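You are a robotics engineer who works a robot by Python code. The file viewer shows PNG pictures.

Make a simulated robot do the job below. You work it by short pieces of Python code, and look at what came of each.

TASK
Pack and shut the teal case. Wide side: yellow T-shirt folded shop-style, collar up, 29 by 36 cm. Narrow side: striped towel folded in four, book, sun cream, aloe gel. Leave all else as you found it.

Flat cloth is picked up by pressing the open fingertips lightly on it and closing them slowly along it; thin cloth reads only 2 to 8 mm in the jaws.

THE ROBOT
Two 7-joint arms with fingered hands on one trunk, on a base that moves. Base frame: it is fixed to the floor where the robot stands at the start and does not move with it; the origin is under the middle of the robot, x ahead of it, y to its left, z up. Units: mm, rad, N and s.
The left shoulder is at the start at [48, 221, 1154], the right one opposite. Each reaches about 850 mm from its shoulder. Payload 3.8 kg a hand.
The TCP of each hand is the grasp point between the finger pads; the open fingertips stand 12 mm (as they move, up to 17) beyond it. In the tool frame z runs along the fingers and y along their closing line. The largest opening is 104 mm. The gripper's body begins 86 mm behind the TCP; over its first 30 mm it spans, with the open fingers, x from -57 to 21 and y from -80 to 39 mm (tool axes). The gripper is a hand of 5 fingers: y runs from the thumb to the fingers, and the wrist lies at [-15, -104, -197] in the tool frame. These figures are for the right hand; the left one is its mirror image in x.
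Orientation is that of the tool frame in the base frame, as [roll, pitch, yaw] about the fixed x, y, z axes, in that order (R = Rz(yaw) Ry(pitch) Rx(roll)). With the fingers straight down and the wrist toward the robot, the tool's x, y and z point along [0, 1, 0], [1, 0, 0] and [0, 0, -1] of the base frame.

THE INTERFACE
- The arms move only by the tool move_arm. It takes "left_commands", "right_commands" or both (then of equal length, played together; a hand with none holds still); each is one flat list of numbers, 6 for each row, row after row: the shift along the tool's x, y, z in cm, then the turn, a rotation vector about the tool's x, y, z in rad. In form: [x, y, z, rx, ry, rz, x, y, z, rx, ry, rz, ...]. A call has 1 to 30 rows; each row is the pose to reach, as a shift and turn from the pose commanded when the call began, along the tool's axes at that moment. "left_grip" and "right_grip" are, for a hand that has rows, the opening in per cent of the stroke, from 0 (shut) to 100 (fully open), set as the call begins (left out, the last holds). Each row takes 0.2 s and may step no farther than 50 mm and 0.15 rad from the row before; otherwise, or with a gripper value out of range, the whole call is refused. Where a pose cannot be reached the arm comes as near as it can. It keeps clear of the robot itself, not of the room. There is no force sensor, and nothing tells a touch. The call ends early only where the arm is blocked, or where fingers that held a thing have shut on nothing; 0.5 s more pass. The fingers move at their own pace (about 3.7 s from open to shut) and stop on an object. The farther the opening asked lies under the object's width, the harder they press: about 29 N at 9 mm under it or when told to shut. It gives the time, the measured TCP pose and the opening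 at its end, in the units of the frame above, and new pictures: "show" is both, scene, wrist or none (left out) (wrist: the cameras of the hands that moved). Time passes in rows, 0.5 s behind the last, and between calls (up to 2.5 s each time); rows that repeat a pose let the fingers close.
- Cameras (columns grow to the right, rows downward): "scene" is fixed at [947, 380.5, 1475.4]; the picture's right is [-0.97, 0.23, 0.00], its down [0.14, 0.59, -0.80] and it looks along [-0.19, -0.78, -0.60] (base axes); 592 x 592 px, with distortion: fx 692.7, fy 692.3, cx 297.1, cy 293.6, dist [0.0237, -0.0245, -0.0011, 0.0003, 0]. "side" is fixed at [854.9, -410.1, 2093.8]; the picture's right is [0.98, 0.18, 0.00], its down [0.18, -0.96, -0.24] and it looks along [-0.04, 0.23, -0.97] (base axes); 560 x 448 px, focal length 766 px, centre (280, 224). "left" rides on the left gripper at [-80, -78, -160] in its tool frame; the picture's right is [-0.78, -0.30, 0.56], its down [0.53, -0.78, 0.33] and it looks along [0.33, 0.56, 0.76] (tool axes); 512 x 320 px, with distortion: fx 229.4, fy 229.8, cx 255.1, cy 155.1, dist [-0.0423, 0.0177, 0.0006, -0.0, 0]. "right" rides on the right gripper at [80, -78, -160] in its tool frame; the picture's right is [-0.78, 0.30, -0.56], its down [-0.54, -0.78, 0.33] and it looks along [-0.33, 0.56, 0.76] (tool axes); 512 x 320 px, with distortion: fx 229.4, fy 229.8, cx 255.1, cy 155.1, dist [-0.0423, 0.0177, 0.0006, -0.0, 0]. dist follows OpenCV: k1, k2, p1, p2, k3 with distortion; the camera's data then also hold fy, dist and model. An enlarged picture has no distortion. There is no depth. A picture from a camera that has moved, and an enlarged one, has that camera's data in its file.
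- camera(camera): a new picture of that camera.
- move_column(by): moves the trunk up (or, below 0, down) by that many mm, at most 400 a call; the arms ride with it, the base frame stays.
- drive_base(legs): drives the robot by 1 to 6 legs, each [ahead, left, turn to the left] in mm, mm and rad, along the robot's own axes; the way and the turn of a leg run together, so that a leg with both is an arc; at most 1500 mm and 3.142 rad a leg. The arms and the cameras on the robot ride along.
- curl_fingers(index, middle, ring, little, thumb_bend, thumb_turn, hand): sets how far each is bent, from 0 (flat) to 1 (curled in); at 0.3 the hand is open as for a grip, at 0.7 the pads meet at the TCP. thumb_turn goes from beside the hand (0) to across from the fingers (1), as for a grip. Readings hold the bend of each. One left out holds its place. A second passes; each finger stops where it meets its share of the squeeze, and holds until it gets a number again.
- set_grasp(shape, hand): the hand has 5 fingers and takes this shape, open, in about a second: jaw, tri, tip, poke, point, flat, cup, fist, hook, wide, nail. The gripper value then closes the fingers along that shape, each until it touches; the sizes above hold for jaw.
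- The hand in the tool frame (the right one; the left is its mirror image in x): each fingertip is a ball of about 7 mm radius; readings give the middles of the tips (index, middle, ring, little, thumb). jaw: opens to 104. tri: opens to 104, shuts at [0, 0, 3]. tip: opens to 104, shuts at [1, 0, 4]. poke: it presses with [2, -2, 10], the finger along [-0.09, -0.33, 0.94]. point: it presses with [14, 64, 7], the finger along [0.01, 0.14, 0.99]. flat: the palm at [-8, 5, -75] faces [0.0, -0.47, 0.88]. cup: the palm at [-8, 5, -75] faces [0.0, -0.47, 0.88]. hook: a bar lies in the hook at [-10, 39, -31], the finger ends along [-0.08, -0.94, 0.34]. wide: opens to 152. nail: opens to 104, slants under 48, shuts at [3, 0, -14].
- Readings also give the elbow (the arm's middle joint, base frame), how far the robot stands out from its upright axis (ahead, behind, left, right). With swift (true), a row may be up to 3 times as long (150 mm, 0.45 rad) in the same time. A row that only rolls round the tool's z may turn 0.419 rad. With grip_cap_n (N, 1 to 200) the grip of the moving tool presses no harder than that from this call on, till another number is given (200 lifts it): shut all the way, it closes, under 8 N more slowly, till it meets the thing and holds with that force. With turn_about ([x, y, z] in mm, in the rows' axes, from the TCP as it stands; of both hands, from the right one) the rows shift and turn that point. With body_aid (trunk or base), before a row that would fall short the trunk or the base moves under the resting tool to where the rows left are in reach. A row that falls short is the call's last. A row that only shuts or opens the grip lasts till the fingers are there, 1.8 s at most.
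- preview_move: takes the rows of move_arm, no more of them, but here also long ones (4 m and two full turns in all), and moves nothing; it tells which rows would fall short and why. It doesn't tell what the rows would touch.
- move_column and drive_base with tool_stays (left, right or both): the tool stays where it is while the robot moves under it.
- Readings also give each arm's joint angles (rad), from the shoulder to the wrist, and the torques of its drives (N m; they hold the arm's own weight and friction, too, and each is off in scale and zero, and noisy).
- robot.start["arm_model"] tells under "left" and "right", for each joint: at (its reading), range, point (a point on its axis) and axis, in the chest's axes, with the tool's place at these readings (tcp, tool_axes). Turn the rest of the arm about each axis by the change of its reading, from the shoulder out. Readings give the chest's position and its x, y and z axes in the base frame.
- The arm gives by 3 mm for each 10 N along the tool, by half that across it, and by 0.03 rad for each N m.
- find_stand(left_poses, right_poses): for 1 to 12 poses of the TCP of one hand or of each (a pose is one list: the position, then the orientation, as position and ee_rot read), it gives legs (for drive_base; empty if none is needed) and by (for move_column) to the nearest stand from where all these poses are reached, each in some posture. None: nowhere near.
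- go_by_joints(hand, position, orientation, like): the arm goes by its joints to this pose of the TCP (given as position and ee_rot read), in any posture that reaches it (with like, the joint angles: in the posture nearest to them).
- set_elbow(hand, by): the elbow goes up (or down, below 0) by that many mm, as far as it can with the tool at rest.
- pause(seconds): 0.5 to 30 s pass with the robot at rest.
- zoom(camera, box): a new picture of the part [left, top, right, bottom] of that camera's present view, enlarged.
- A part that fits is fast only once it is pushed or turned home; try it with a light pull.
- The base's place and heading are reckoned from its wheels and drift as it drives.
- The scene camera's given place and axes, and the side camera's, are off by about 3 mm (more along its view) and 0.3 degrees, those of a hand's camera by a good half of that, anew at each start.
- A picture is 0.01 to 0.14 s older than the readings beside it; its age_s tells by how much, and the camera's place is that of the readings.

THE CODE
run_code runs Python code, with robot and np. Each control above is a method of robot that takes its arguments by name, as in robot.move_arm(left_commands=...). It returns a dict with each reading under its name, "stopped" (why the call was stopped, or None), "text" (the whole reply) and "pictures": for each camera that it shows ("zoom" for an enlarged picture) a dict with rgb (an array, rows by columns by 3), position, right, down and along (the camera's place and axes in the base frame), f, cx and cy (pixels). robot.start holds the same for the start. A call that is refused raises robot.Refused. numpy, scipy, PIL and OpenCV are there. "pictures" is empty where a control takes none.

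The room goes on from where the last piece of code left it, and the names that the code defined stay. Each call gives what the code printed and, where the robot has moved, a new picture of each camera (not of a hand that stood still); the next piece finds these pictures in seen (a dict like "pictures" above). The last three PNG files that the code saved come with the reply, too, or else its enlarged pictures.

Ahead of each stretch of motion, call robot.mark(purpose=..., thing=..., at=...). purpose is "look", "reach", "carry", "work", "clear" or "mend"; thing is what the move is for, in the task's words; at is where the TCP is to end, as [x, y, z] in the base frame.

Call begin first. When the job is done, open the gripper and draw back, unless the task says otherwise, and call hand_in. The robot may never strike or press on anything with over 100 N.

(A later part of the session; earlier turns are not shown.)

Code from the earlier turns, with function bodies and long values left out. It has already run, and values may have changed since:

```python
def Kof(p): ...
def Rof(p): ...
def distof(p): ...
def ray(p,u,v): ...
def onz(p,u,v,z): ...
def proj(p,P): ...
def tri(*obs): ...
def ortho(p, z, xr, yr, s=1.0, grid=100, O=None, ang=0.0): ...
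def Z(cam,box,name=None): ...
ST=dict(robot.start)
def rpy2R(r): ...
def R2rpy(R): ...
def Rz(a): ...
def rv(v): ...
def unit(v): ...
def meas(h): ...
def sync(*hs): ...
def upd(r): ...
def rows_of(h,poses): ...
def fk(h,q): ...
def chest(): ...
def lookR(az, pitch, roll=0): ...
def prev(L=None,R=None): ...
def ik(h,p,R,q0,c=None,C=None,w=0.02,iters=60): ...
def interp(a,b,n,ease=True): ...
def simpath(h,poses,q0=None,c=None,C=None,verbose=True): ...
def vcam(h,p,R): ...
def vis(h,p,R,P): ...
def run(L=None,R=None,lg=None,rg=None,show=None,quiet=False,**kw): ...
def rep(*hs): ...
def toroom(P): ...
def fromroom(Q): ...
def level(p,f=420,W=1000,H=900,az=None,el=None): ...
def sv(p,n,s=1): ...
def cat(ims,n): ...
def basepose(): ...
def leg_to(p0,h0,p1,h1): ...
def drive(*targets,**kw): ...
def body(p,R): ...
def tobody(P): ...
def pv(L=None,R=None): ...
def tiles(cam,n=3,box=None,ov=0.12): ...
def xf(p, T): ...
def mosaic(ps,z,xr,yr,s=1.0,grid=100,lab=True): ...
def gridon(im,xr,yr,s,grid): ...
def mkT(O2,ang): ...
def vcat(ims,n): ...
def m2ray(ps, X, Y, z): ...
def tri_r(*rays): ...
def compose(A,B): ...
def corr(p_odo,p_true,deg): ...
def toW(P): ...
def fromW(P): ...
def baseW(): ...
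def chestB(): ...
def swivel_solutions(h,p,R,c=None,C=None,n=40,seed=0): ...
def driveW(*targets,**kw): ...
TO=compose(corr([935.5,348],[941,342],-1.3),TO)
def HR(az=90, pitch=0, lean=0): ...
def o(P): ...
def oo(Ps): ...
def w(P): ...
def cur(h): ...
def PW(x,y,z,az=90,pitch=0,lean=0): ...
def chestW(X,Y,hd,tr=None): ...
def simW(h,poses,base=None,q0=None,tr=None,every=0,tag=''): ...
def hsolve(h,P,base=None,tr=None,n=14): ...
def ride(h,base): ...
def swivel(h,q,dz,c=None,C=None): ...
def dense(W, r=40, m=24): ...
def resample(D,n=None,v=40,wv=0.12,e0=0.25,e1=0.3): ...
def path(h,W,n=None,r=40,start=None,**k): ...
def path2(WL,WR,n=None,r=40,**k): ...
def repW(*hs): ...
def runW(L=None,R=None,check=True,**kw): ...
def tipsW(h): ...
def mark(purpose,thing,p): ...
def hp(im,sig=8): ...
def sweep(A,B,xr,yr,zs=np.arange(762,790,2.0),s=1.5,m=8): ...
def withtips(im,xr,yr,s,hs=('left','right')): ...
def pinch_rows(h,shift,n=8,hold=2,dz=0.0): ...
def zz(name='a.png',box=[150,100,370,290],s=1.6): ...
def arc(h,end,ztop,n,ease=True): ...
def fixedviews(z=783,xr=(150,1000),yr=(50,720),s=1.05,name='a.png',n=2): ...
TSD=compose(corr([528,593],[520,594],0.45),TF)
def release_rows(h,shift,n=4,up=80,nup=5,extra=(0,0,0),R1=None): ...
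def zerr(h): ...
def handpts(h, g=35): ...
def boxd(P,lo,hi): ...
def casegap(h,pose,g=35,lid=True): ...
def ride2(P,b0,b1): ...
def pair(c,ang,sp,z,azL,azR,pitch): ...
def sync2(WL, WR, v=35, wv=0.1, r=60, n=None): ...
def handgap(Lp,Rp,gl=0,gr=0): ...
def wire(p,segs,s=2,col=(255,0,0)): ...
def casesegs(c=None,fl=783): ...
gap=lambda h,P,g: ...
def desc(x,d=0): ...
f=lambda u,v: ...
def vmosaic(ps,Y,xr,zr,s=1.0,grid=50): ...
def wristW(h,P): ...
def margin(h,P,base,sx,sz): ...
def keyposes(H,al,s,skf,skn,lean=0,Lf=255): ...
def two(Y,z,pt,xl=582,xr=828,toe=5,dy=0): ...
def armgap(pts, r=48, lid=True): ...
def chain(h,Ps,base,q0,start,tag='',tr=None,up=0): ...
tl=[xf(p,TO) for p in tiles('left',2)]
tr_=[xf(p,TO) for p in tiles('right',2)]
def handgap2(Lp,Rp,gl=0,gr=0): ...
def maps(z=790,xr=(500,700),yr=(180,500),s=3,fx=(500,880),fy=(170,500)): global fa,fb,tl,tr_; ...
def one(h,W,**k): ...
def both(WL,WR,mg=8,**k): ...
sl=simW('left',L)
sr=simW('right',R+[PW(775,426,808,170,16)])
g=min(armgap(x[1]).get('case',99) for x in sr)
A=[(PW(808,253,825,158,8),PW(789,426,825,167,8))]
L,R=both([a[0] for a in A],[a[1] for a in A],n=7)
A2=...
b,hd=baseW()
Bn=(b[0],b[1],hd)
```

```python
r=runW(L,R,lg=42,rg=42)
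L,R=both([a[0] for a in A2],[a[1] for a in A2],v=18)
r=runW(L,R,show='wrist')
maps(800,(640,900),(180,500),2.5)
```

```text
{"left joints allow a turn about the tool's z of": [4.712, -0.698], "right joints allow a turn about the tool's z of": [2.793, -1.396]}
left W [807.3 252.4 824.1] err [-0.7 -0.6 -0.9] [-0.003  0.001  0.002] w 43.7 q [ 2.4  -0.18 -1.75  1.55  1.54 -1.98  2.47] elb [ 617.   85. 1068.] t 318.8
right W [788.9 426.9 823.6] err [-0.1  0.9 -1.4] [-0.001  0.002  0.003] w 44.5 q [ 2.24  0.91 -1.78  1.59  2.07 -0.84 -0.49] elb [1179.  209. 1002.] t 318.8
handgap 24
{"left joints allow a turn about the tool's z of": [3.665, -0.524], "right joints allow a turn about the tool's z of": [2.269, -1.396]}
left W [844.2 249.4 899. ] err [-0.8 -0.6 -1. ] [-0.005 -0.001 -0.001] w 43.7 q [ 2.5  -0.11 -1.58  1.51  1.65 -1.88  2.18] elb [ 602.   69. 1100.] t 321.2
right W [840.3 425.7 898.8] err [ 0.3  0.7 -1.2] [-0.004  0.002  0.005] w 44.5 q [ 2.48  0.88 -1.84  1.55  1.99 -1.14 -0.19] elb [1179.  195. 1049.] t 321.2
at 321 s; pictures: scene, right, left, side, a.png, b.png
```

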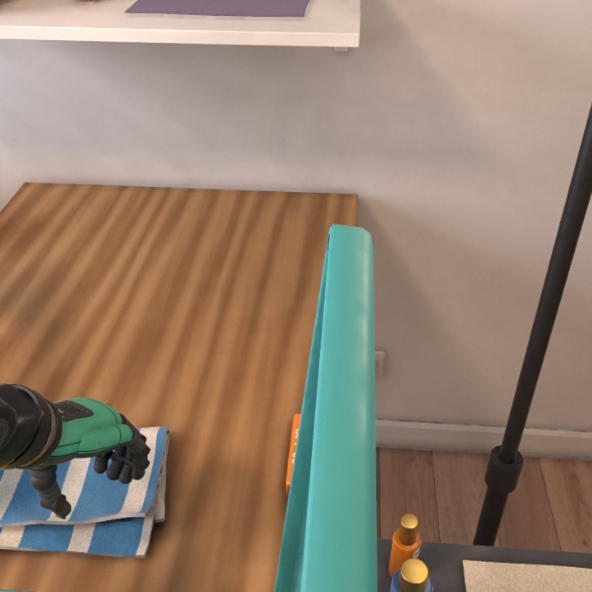

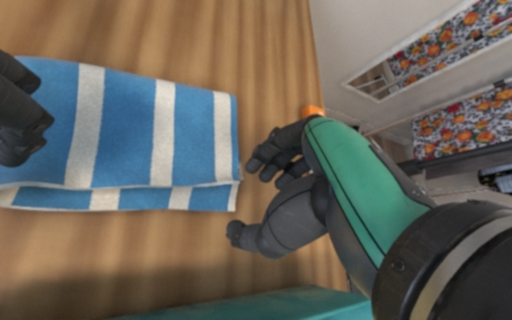

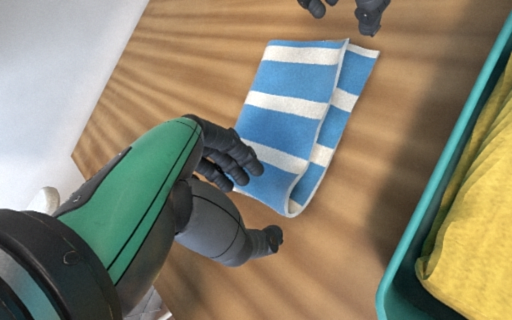

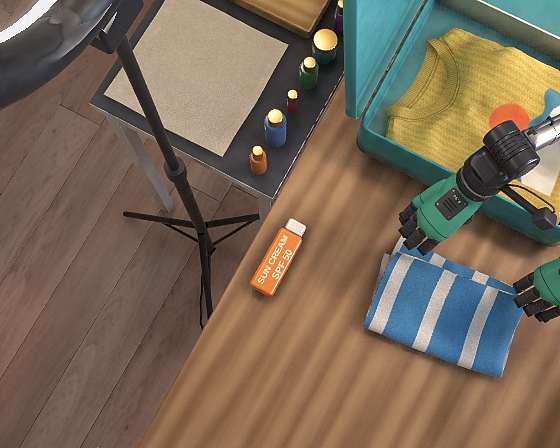

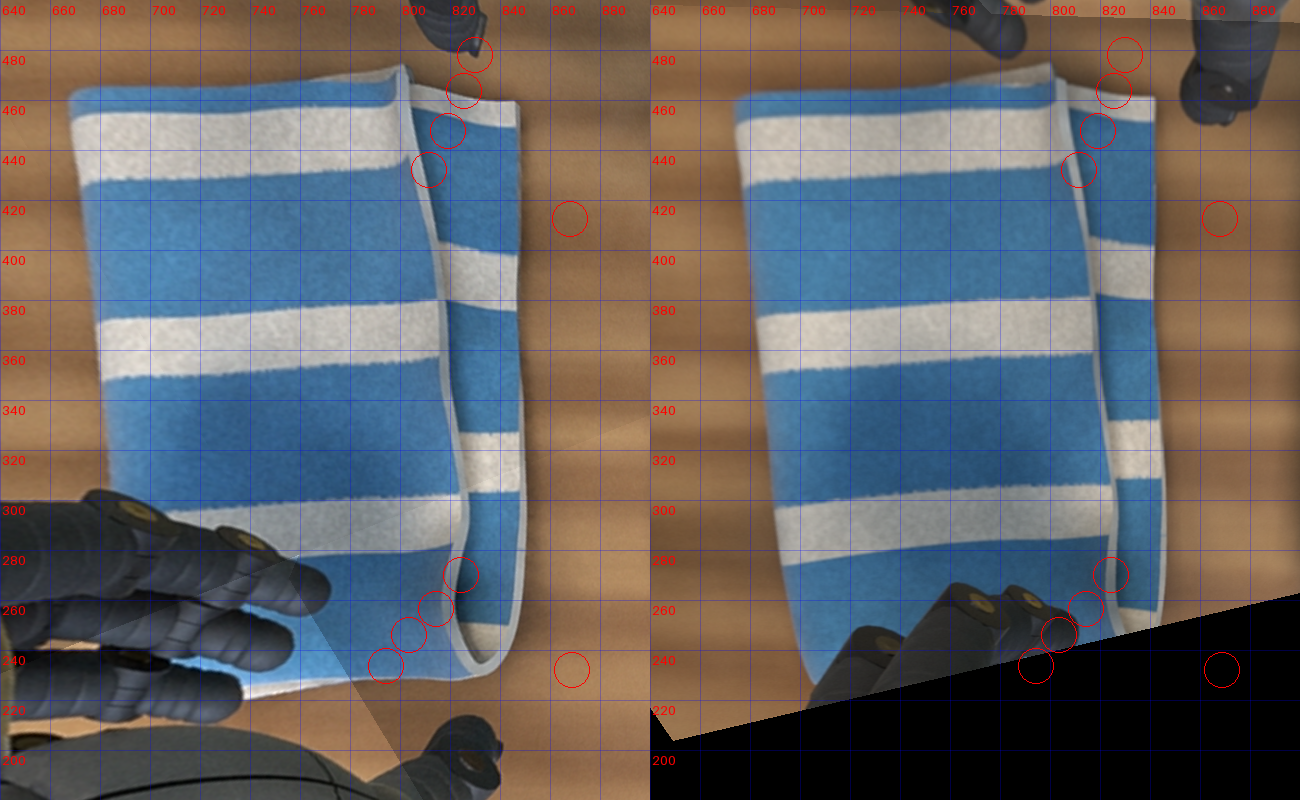

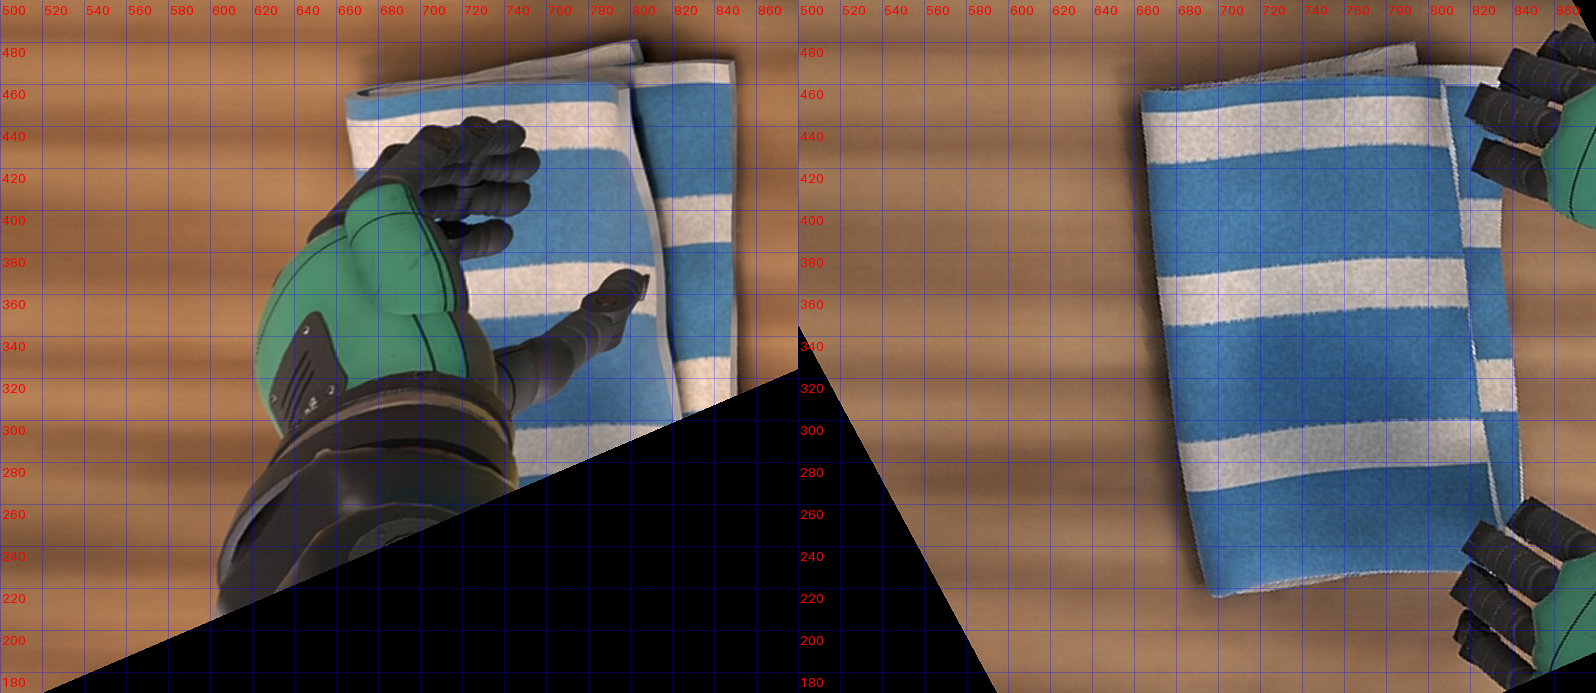

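```python
zs=xf(Z('side',[225,205,335,305]),TSD)
mosaic([zs],803,(600,800),(580,700),5,10).save('a.png')
Bn=(880,-203,90)
GC=PW(699,636,793,90,10)
qL=chain('left',[PW(760,380,930,110,5),PW(699,620,860,90,10),GC,PW(699,620,900,90,10),PW(640,300,1000,85,10)],Bn,ST['left_joint angles'],cur('left'))
qR=chain('right',[PW(930,300,950,115,0),PW(770,235,860,96,12),PW(768,243,792,96,12),PW(790,300,1000,94,15),PW(900,330,1170,92,20)],Bn,ST['right_joint angles'],cur('right'))
```

```text
left 6 tcp [760. 380. 930.] q [ 2.52  0.71 -1.69  1.94  1.31 -1.63  1.52] err 0.0 elb [ 490.  125. 1078.] wr [ 787.  261. 1117.]
       {}
 left 8 tcp [699. 620. 860.] q [ 2.19  0.49 -1.72  1.02  1.3  -0.94  0.66] err 0.0 elb [ 547.  184. 1010.] wr [ 684.  483. 1036.]
       {}
 left 2 tcp [699. 636. 793.] q [ 2.08  0.44 -1.75  0.93  1.26 -0.82  0.67] err 0.0 elb [560. 194. 980.] wr [684. 499. 969.]
       {}
 left 3 tcp [699. 620. 900.] q [ 2.24  0.46 -1.69  0.96  1.34 -1.    0.6 ] err 0.0 elb [ 555.  184. 1025.] wr [ 684.  483. 1076.]
       {}
 left 10 tcp [ 640.  300. 1000.] q [ 2.67  1.34 -1.54  2.21  1.54 -1.47  0.81] err 0.3 elb [ 382.   -8. 1018.] wr [ 613.  165. 1176.]
       {'board': 72}
 right 7 tcp [930. 300. 950.] q [ 2.9   0.76 -1.94  2.07  1.81 -1.1   0.86] err 0.2 elb [1283.   66. 1132.] wr [ 988.  212. 1147.]
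       {}
 right 6 tcp [770. 235. 860.] q [ 2.94  0.05 -1.89  2.12  1.47 -1.18  2.  ] err 0.1 elb [1088.   93. 1191.] wr [ 800.   94. 1031.]
       {}
 right 2 tcp [768. 243. 792.] q [ 2.85 -0.07 -2.    2.13  1.3  -1.13  2.18] err 0.0 elb [1054.  112. 1170.] wr [798. 102. 963.]
       {}
 right 6 tcp [ 790.  300. 1000.] q [ 2.94  0.23 -1.77  1.85  1.57 -1.32  1.57] err 0.2 elb [1138.   89. 1191.] wr [ 816.  150. 1164.]
       {}
 right 6 tcp [ 900.  330. 1170.] q [ 2.94  0.46 -1.56  1.6   1.56 -1.55  1.11] err 0.2 elb [1205.   74. 1181.] wr [ 921.  165. 1320.]
       {}
at 321 s; pictures: a.png
```

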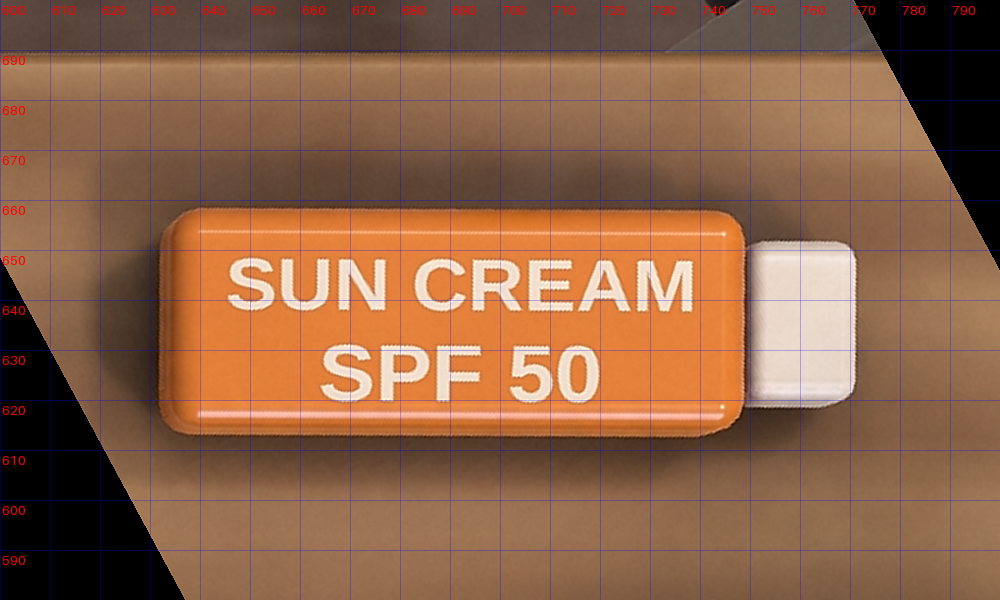

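```python
mark('reach','sun cream',(699,636,793))
r=driveW(Bn,tool_stays='both'); sync(); repW()
WL=[PW(780,340,925,120,2),PW(715,500,905,96,8),PW(699,625,850,90,8)]
WR=[PW(910,400,950,135,-2),PW(950,340,965,110,2),PW(950,310,965,100,5)]
L,R=both(WL,WR,v=36,wv=0.11)
sl=simW('left',L); sr=simW('right',R); print([gap('right',p,44) for p in R],[gap('left',p,44) for p in L],[armgap(x[1]) for x in sr[::3]])
```

```text
legs [[26.007, -15.301, -0.324]]
stopped None baseW [ 881. -200.] 90.2 t 324.4
left W [842.1 249.4 899.3] err [0. 0. 0.] [0. 0. 0.] w 43.7 q [ 2.52  0.37 -1.61  1.96  1.76 -2.    2.46] elb [ 579.  160. 1101.] t 324.4
right W [836.7 424.9 899.4] err [0. 0. 0.] [0. 0. 0.] w 44.5 q [ 2.37  0.34 -1.71  1.27  2.06 -1.11 -0.24] elb [1169.  183. 1060.] t 324.4
handgap -13
Traceback (most recent call last):
  File "code132", line 5, in <module>
    L,R=both(WL,WR,v=36,wv=0.11)
        ~~~~^^^^^^^^^^^^^^^^^^^^
  File "code122", line 4, in both
    assert g>mg
           ^^^^
AssertionError
at 324 s; pictures: scene, right, side
```

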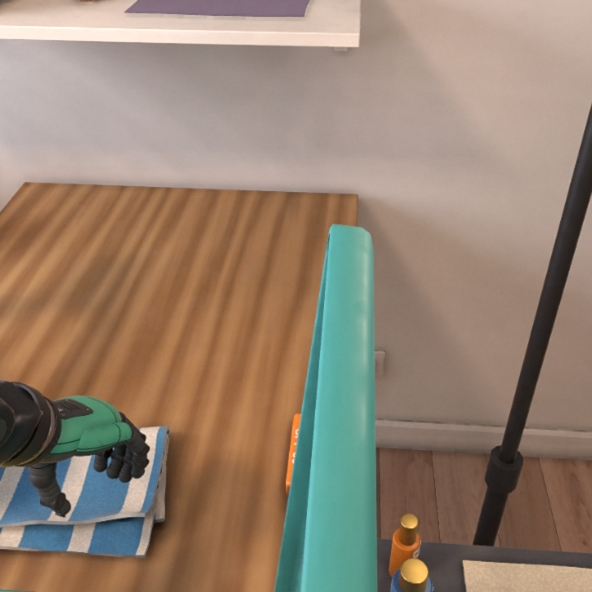

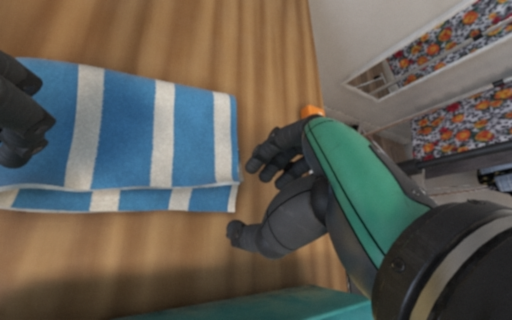

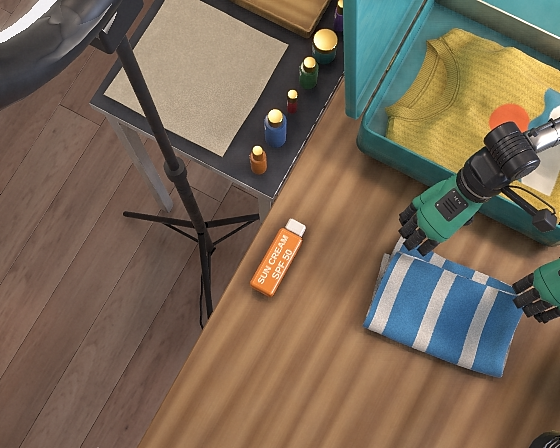

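```python
WL=[PW(740,270,915,122,0),PW(700,430,910,98,6),PW(699,625,850,90,8)]
WR=[PW(900,425,940,145,-3),PW(950,370,965,118,1),PW(950,320,965,102,5)]
L,R=both(WL,WR,v=36,wv=0.11)
sl=simW('left',L); sr=simW('right',R); gg=[gap('right',p,44) for p in R]+[gap('left',p,44) for p in L]; print(min(gg),[armgap(x[1]) for x in sr[::3]]); assert min(gg)>15
r=runW(L,R,lg=66,show='wrist'); print(tipsW('left'))
tl=[xf(p,TO) for p in tiles('left',2)]
withtips(mosaic(tl,803,(600,800),(580,700),5,10),(600,800),(580,700),5,('left',)).save('a.png')
```

```text
handgap 5
Traceback (most recent call last):
  File "code133", line 3, in <module>
    L,R=both(WL,WR,v=36,wv=0.11)
        ~~~~^^^^^^^^^^^^^^^^^^^^
  File "code122", line 4, in both
    assert g>mg
           ^^^^
AssertionError
at 324 s; pictures: none, as the robot has not moved
```

```python
WL=[PW(745,250,905,128,-1),PW(690,400,910,100,5),PW(699,625,850,90,8)]
WR=[PW(870,440,935,152,-3),PW(950,400,965,125,1),PW(950,320,965,102,5)]
L,R=sync2(WL,WR,v=36,wv=0.11); print([handgap2(a,b)[:3] for a,b in zip(L,R)])
L,R=both(WL,WR,v=36,wv=0.11)
sl=simW('left',L); sr=simW('right',R); gg=[gap('right',p,44) for p in R]+[gap('left',p,44) for p in L]; print(min(gg),[armgap(x[1]) for x in sr[::3]]); assert min(gg)>15
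r=runW(L,R,lg=66,show='wrist'); print(tipsW('left'))
tl=[xf(p,TO) for p in tiles('left',2)]
withtips(mosaic(tl,803,(600,800),(580,700),5,10),(600,800),(580,700),5,('left',)).save('a.png')
```

```text
[(29, 26, 26), (18, 26, 26), (32, 26, 26), (51, 26, 26), (61, 26, 26), (69, 26, 26), (82, 26, 26), (95, 26, 26), (103, 26, 26), (113, 26, 3), (111, 26, 3), (118, 26, 3), (131, 26, 2), (150, 26, 2), (177, 26, 2), (194, 26, 2)]
handgap 18
 left 15 tcp [699. 625. 850.] q [ 2.15  0.44 -1.67  0.92  1.31 -0.96  0.59] err 0.0 elb [ 561.  190. 1001.] wr [ 684.  494. 1031.]
 right 15 tcp [950. 320. 965.] q [ 2.91  0.78 -1.92  2.08  1.65 -1.19  1.11] err 0.3 elb [1286.   63. 1132.] wr [ 990.  205. 1152.]
99 [{}, {}, {}, {}, {}, {}]
{"left joints allow a turn about the tool's z of": [0.698, -0.873], "right joints allow a turn about the tool's z of": [2.618, -2.967]}
left W [699.  624.3 849. ] err [-0.  -0.7 -1. ] [0.001 0.002 0.   ] w 69.5 q [ 2.15  0.44 -1.69  0.93  1.31 -0.96  0.6 ] elb [ 559.  190. 1003.] t 328.3
right W [950.1 321.  964.9] err [ 0.1  1.  -0.1] [-0.006 -0.001 -0.   ] w 44.5 q [ 2.63  0.82 -1.64  2.08  1.53 -1.36  1.1 ] elb [1293.   94. 1090.] t 328.3
[[705.7 665.9 850.4]
 [688.9 665.9 850. ]
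 [672.6 666.3 854.7]
 [656.4 665.4 867.4]
 [699.3 582.1 839.8]]
at 328 s; pictures: scene, right, left, side, a.png
```

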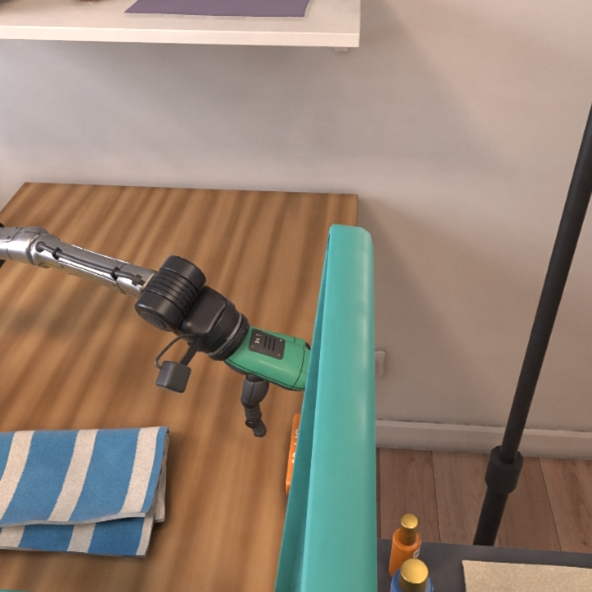

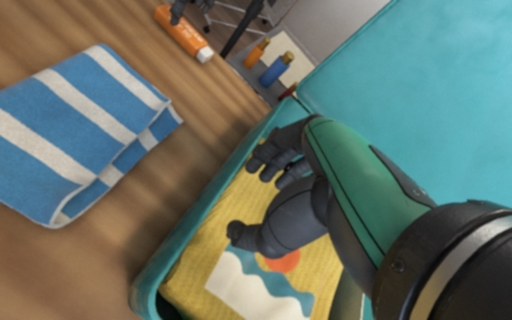

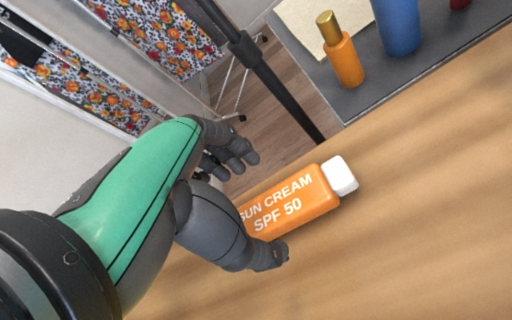

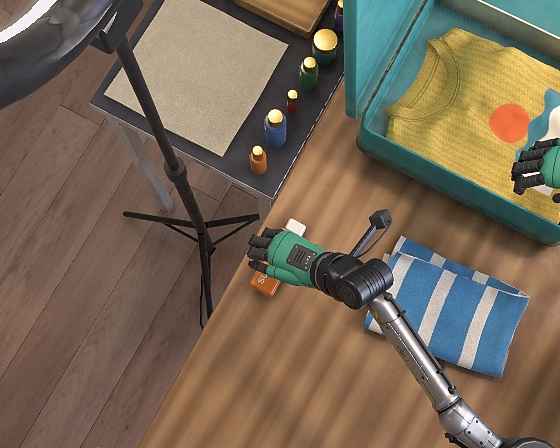

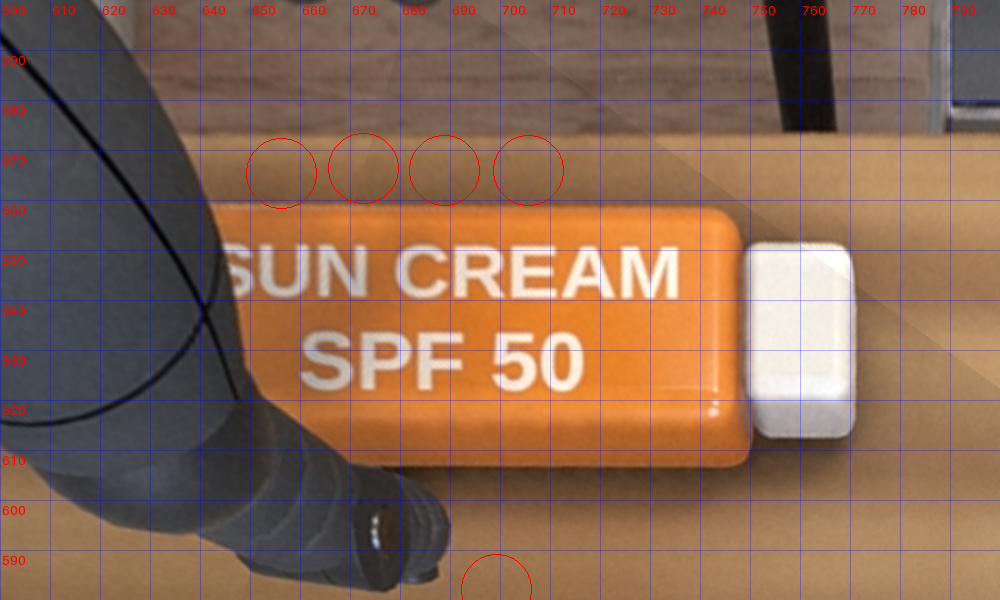

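```python
L=one('left',[PW(697,636,820,90,6),PW(697,636,795,90,5)],n=4)
simW('left',L)
r=runW(L,None); print(tipsW('left'))
r=runW([cur('left')]*5,None,lg=0,grip_cap_n=10,check=False); print(tipsW('left'))
mark('carry','sun cream',(620,330,1000))
L=one('left',[PW(697,634,815,90,5),PW(695,622,850,90,6)],n=4)
r=runW(L,None,show='wrist'); print(tipsW('left'))
```

```text
left 3 tcp [697. 636. 795.] q [ 2.06  0.36 -1.68  0.76  1.36 -0.91  0.5 ] err 0.3 elb [584. 200. 977.] wr [682. 515. 982.]
{"left joints allow a turn about the tool's z of": [0.524, -0.698]}
left W [696.5 636.1 795.3] err [-0.5  0.1  0.3] [ 0.003 -0.004 -0.002] w 69.5 q [ 2.05  0.36 -1.66  0.76  1.34 -0.91  0.51] elb [581. 200. 976.] t 330.1
[[703.3 677.6 794.7]
 [686.5 677.7 794.1]
 [670.1 678.3 798.7]
 [653.9 678.1 811.4]
 [696.7 593.5 788.2]]
{"left joints allow a turn about the tool's z of": [0.524, -0.698]}
left W [696.7 636.  795.5] err [-0.3  0.   0.5] [ 0.001 -0.004 -0.002] w 37.2 q [ 2.05  0.36 -1.66  0.76  1.34 -0.92  0.51] elb [582. 200. 976.] t 332.6
[[702.5 660.8 793.5]
 [684.3 660.7 793.1]
 [668.6 660.9 797.6]
 [655.5 675.8 811. ]
 [697.7 606.2 790. ]]
{"left joints allow a turn about the tool's z of": [0.698, -0.873]}
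left W [694.7 621.7 850.1] err [-0.3 -0.3  0.1] [-0.004 -0.002 -0.001] w 38.1 q [ 2.16  0.43 -1.68  0.88  1.36 -0.99  0.55] elb [ 563.  191. 1004.] t 334.0
[[700.4 646.5 848.4]
 [682.7 646.1 848.4]
 [666.6 646.5 852.5]
 [653.5 661.2 866.2]
 [694.8 591.8 843.7]]
at 334 s; pictures: scene, left, side
```

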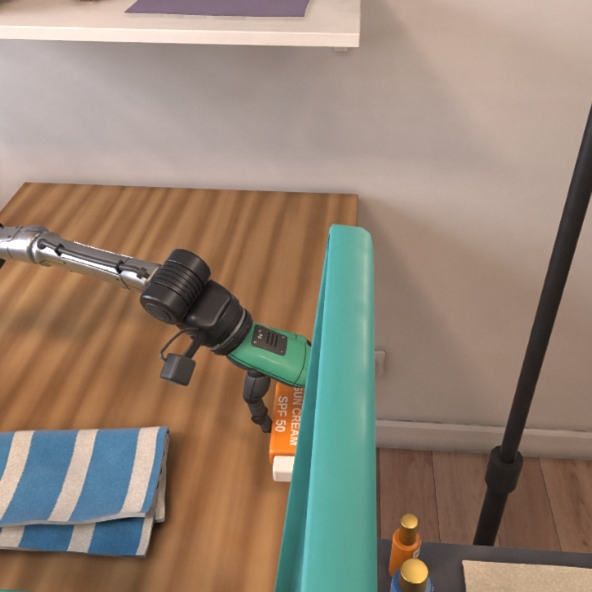

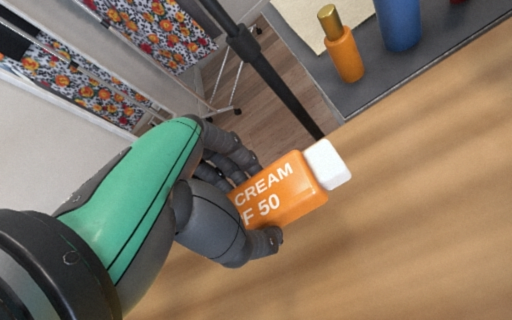

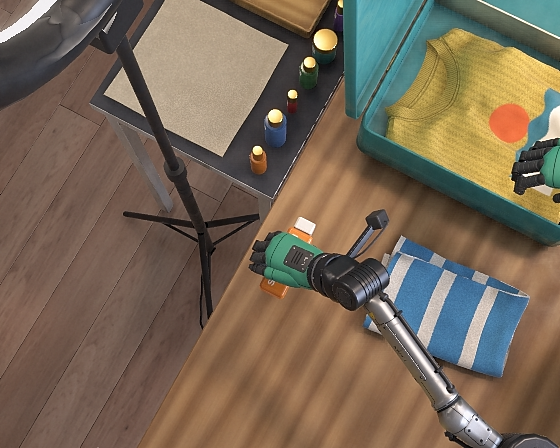

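```python
mark('reach','striped towel',(768,240,795))
WL=[PW(650,530,930,90,7),PW(590,440,985,90,8),PW(560,400,1005,90,8)]
WR=[PW(900,280,955,100,8),PW(810,245,915,97,13),PW(772,232,865,96,16)]
L,R=both(WL,WR,v=32,wv=0.1)
sl=simW('left',L); sr=simW('right',R); gg=[gap('right',p,55) for p in R]; print(min(gg),[armgap(x[1]) for x in sl[::3]]); assert min(gg)>15
r=runW(L,R,rg=55,show='wrist'); print(tipsW('right'))
tr_=[xf(p,TO) for p in tiles('right',2)]; fb=[xf(p,TSD) for p in tiles('side',2,(280,224,560,448))]
cat([withtips(mosaic(ps,803,(650,880),(170,500),2.8,20),(650,880),(170,500),2.8,('right',)) for ps in (tr_,fb)],'a.png')
sv(Z('right',[60,80,360,320]),'b.png',2)
```

```text
left 11 tcp [ 560.  400. 1005.] q [ 2.55  1.22 -1.57  1.79  1.46 -1.4   0.57] err 0.2 elb [ 395.   24. 1025.] wr [ 545.  269. 1186.]
 right 11 tcp [772. 232. 865.] q [ 2.67  0.11 -1.72  2.16  1.25 -1.48  2.01] err 0.1 elb [1105.  148. 1139.] wr [ 803.   80. 1026.]
99 [{}, {}, {}, {}]
PV right hand would fall short: row 7, 8, 9, 10, 11, 12 (row 7: the arm would meet the robot's body; short by 9.0 mm and 0.017 rad; the last pose is in reach with the trunk moved by 50.0 mm; with body_aid the robot looks for a place from which the rows are in reach)
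Traceback (most recent call last):
  File "code136", line 6, in <module>
    r=runW(L,R,rg=55,show='wrist'); print(tipsW('right'))
  File "code33", line 39, in runW
    if check and not pv(Lo,Ro): raise RuntimeError('preview failed')
                                ^^^^^^^^^^^^^^^^^^^^^^^^^^^^^^^^^^^^
RuntimeError: preview failed
at 334 s; pictures: scene, side
```

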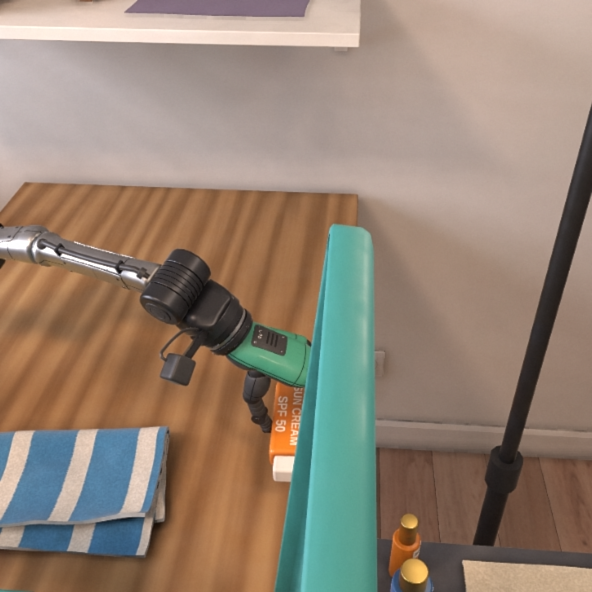

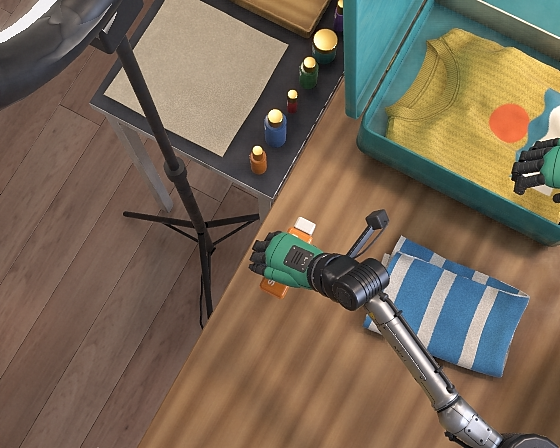

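```python
WL=[PW(640,510,890,90,7),PW(575,420,900,90,8)]
L=one('left',WL,v=38); sl=simW('left',L); print([armgap(x[1]) for x in sl[::2]])
r=runW(L,None)
r=upd(robot.move_column(by=110)); sync(); print(r['stopped'],chestB()); repW()
WL=[PW(560,400,1010,90,8)]*3
WR=[PW(880,275,1000,100,8),PW(805,245,925,97,12),PW(772,234,865,96,14)]
L,R=both(WL,WR,v=34,wv=0.1)
sl=simW('left',L); sr=simW('right',R); gg=[gap('right',p,55) for p in R]; print(min(gg)); assert min(gg)>15
print(pv(oo(L+[L[-1]]),oo(R+[PW(768,243,792,96,14)])))
```

```text
left 8 tcp [575. 420. 900.] q [ 2.4   1.28 -1.68  1.92  1.3  -1.18  0.7 ] err 0.0 elb [388.  21. 998.] wr [ 560.  289. 1081.]
[{}, {}, {}, {'board': 73}, {'board': 62}]
{"left joints allow a turn about the tool's z of": [2.269, -2.618]}
left W [574.8 419.8 900.2] err [-0.2 -0.2  0.2] [-0.     0.    -0.004] w 38.1 q [ 2.34  1.28 -1.62  1.92  1.3  -1.19  0.7 ] elb [387.  22. 995.] t 336.2
None (array([  30.9,    2.4, 1097.4]), array([-0.   ,  0.211, -0.001]))
left W [ 574.3  421.2 1008.1] err [0. 0. 0.] [0. 0. 0.] w 38.1 q [ 1.46  1.07 -0.88  1.75  1.05 -1.33  0.57] elb [ 413.   26. 1057.] t 338.1
right W [ 949.5  322.2 1072.9] err [0. 0. 0.] [0. 0. 0.] w 44.5 q [ 1.79  0.68 -1.05  1.96  1.14 -1.66  0.94] elb [1264.  111. 1106.] t 338.1
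 left 10 tcp [ 560.  400. 1010.] q [ 1.43  1.16 -0.86  1.82  1.1  -1.31  0.56] err 0.3 elb [ 401.    3. 1061.] wr [ 545.  269. 1191.]
 right 10 tcp [772. 234. 865.] q [ 1.57  0.18 -1.6   2.05  0.47 -1.74  1.66] err 0.0 elb [1125.  156. 1026.] wr [ 803.   87. 1031.]
99
True
at 338 s; pictures: scene, right, left, side
```

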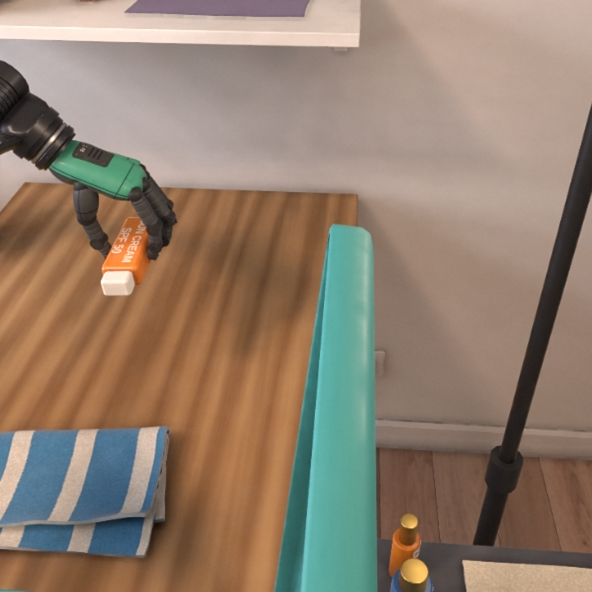

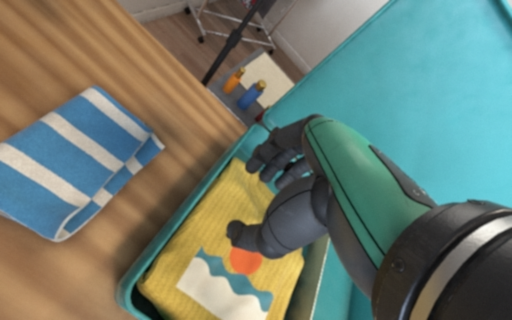

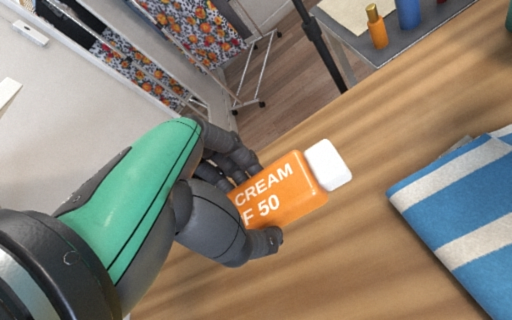

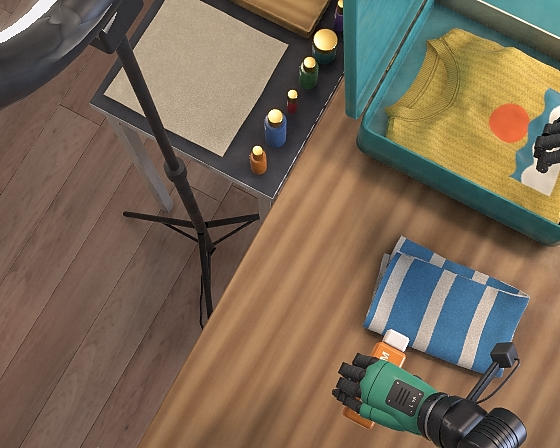

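```python
R=one('right',WR,v=34,wv=0.1)
r=runW(None,R,rg=55,show='wrist'); print(tipsW('right'))
tr_=[xf(p,TO) for p in tiles('right',2)]; fb=[xf(p,TSD) for p in tiles('side',2,(280,224,560,448))]
cat([withtips(mosaic(ps,800,(650,880),(170,500),2.8,20),(650,880),(170,500),2.8,('right',)) for ps in (tr_,fb)],'a.png')
sv(Z('right',[60,80,360,320]),'b.png',2)
```

```text
{"right joints allow a turn about the tool's z of": [1.396, -4.363]}
right W [772.5 233.4 865.8] err [ 0.5 -0.6  0.8] [ 0.007 -0.004 -0.004] w 56.2 q [ 1.56  0.18 -1.6   2.05  0.46 -1.75  1.66] elb [1124.  153. 1025.] t 340.7
[[763.4 267.6 870.2]
 [779.8 269.1 870.6]
 [796.5 271.4 874.9]
 [810.3 272.1 886.5]
 [775.7 198.2 853.3]]
at 341 s; pictures: scene, right, side, a.png, b.png
```

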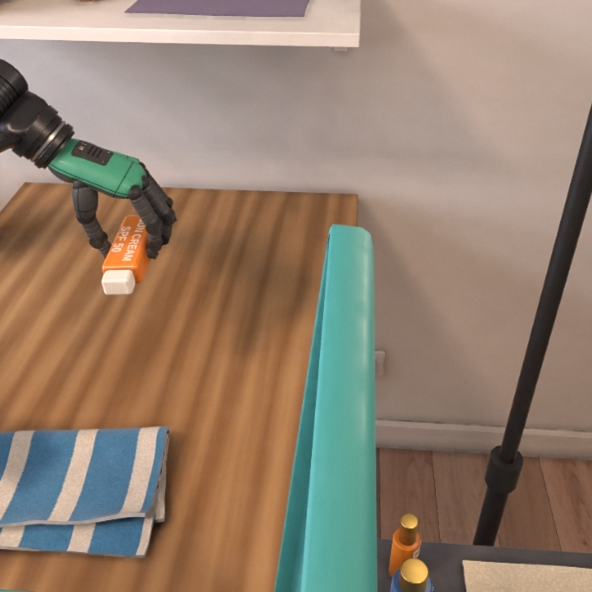

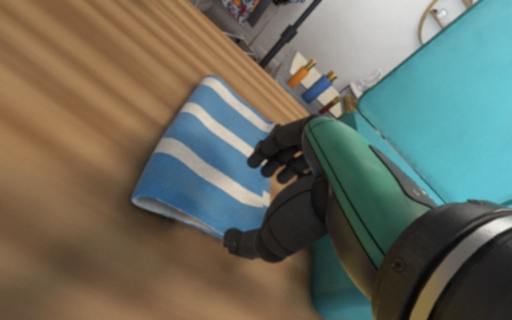

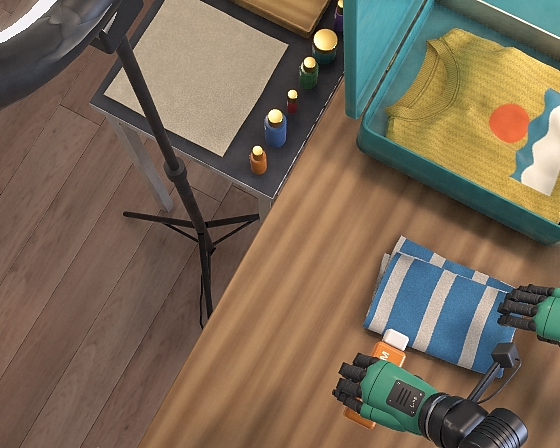

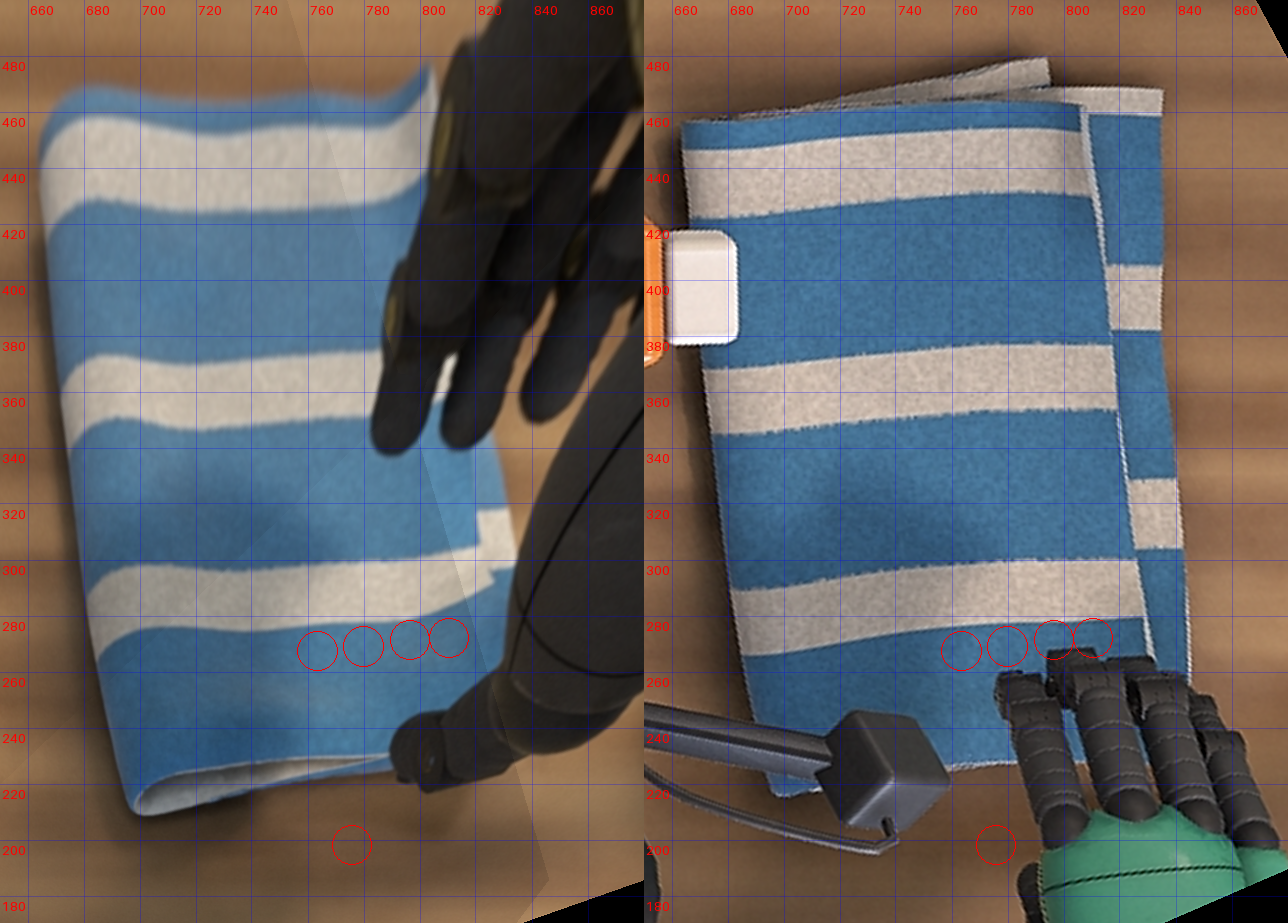

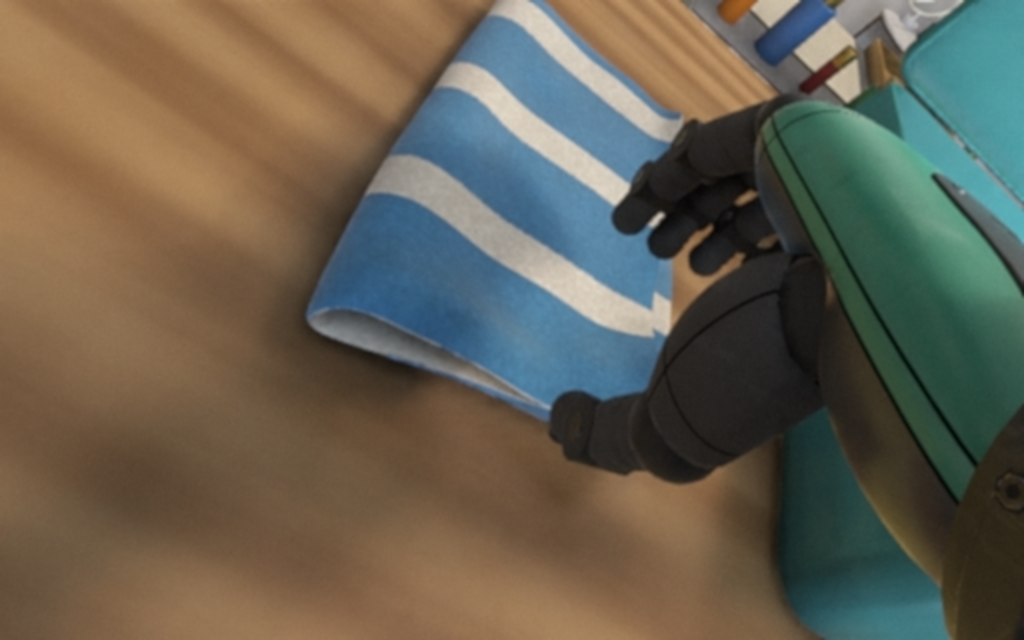

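```python
R=one('right',[PW(766,243,830,96,14),PW(765,244,791.5,96,14)],n=5)
R2=[PW(765-1.8*min(1,i/8),244+17*min(1,i/8),791.5-2.5*min(1,i/8),96,14+10*min(1,i/8)) for i in range(1,11)]
print(pv(None,oo(R+R2))); sr=simW('right',R+R2); print([armgap(x[1]) for x in sr[::4]],[gap('right',p,48) for p in R2[::4]])
r=runW(None,R,rg=48,show='wrist'); print(tipsW('right')); z1=Z('right',[102,100,362,300])
r=runW(None,R2,rg=0,show='wrist'); print(tipsW('right')); z2=Z('right',[102,100,362,300])
mark('carry','striped towel',(1375,380,830))
R=one('right',[PW(762,266,815,96,24),PW(760,285,855,96,22)],n=4)
r=runW(None,R,show='wrist'); print(tipsW('right')); z3=Z('right',[102,100,362,300])
cat([z1,z2,z3],'a.png')
```

```text
True
 right 14 tcp [763. 261. 789.] q [ 1.47  0.14 -1.83  1.9   0.14 -1.63  1.8 ] err 0.2 elb [1114.  146.  994.] wr [797.  88. 927.]
[{}, {}, {'case': 79}, {'case': 76}] [99, 99, 99]
{"right joints allow a turn about the tool's z of": [1.396, -1.396]}
right W [765.3 243.1 797.6] err [ 0.3 -0.9  6.1] [ 0.005 -0.001  0.001] w 49.9 q [ 1.48  0.17 -1.73  1.94  0.34 -1.63  1.71] elb [1119.  147.  999.] t 342.2
[[756.4 274.7 801.8]
 [772.5 276.2 801.6]
 [789.8 278.5 805.9]
 [803.9 277.3 817.6]
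 [769.1 213.1 788.7]]
{"right joints allow a turn about the tool's z of": [1.222, -1.745]}
right W [763.4 260.3 796.6] err [ 0.2 -0.7  7.6] [ 0.01   0.004 -0.001] w 7.5 q [ 1.48  0.15 -1.82  1.92  0.13 -1.64  1.79] elb [1114.  146.  995.] t 344.7
[[756.1 267.7 796.3]
 [773.6 271.1 797.3]
 [791.1 266.1 797.7]
 [806.1 264.4 809.4]
 [764.3 247.  788.2]]
{"right joints allow a turn about the tool's z of": [1.396, -1.396]}
right W [760.5 285.  857. ] err [ 0.5 -0.   2. ] [0.008 0.001 0.   ] w 0.0 q [ 1.58  0.17 -1.68  1.93  0.3  -1.63  1.68] elb [1119.  155. 1027.] t 346.1
[[752.7 291.6 855.2]
 [766.5 293.6 853.9]
 [787.1 287.3 857.1]
 [803.5 286.6 868.8]
 [759.4 270.9 847.8]]
at 346 s; pictures: scene, right, side, a.png
```

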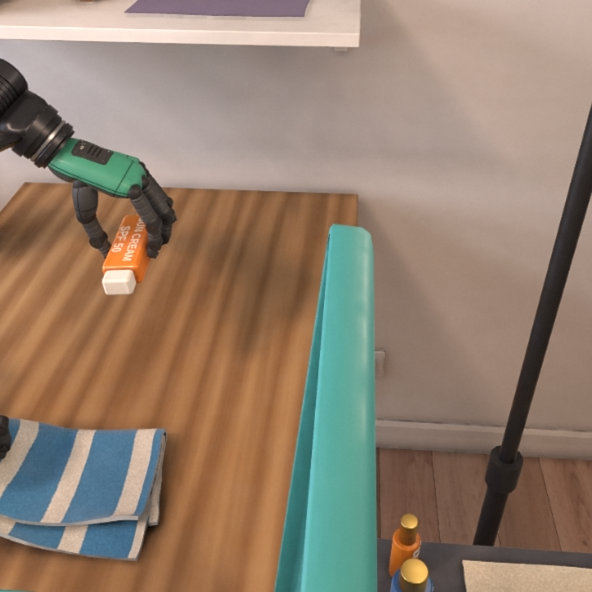

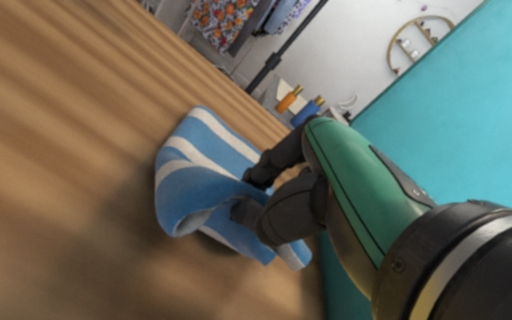

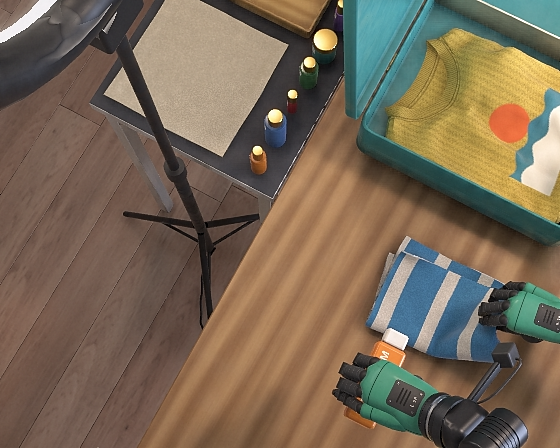

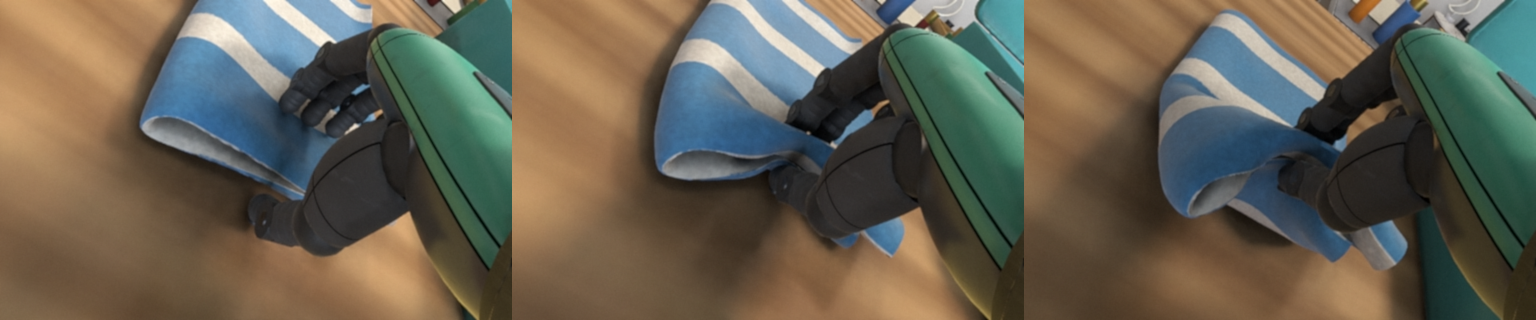

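```python
R=one('right',[PW(757,345,940,96,21),PW(765,400,1050,95,22),PW(820,430,1150,93,24),PW(880,440,1185,92,25)],v=28)
sr=simW('right',R)
r=runW(None,R,show='wrist')
cat([Z('scene',[0,250,300,592]),Z('side',[340,120,560,340])],'a.png'); sv(Z('right',[100,120,380,320]),'b.png',1.6)
```

```text
handgap 20
 right 16 tcp [ 880.  440. 1185.] q [ 2.02  0.32 -1.19  1.48  0.8  -1.51  1.  ] err 0.2 elb [1168.  144. 1167.] wr [ 901.  262. 1320.]
{"right joints allow a turn about the tool's z of": [1.396, -1.92]}
right W [ 881.2  437.9 1187.7] err [ 1.2 -2.1  2.7] [-0.002  0.001  0.001] w 0.0 q [ 2.02  0.33 -1.18  1.49  0.8  -1.52  0.99] elb [1168.  143. 1168.] t 349.9
at 352 s; pictures: scene, right, side, a.png, b.png
```

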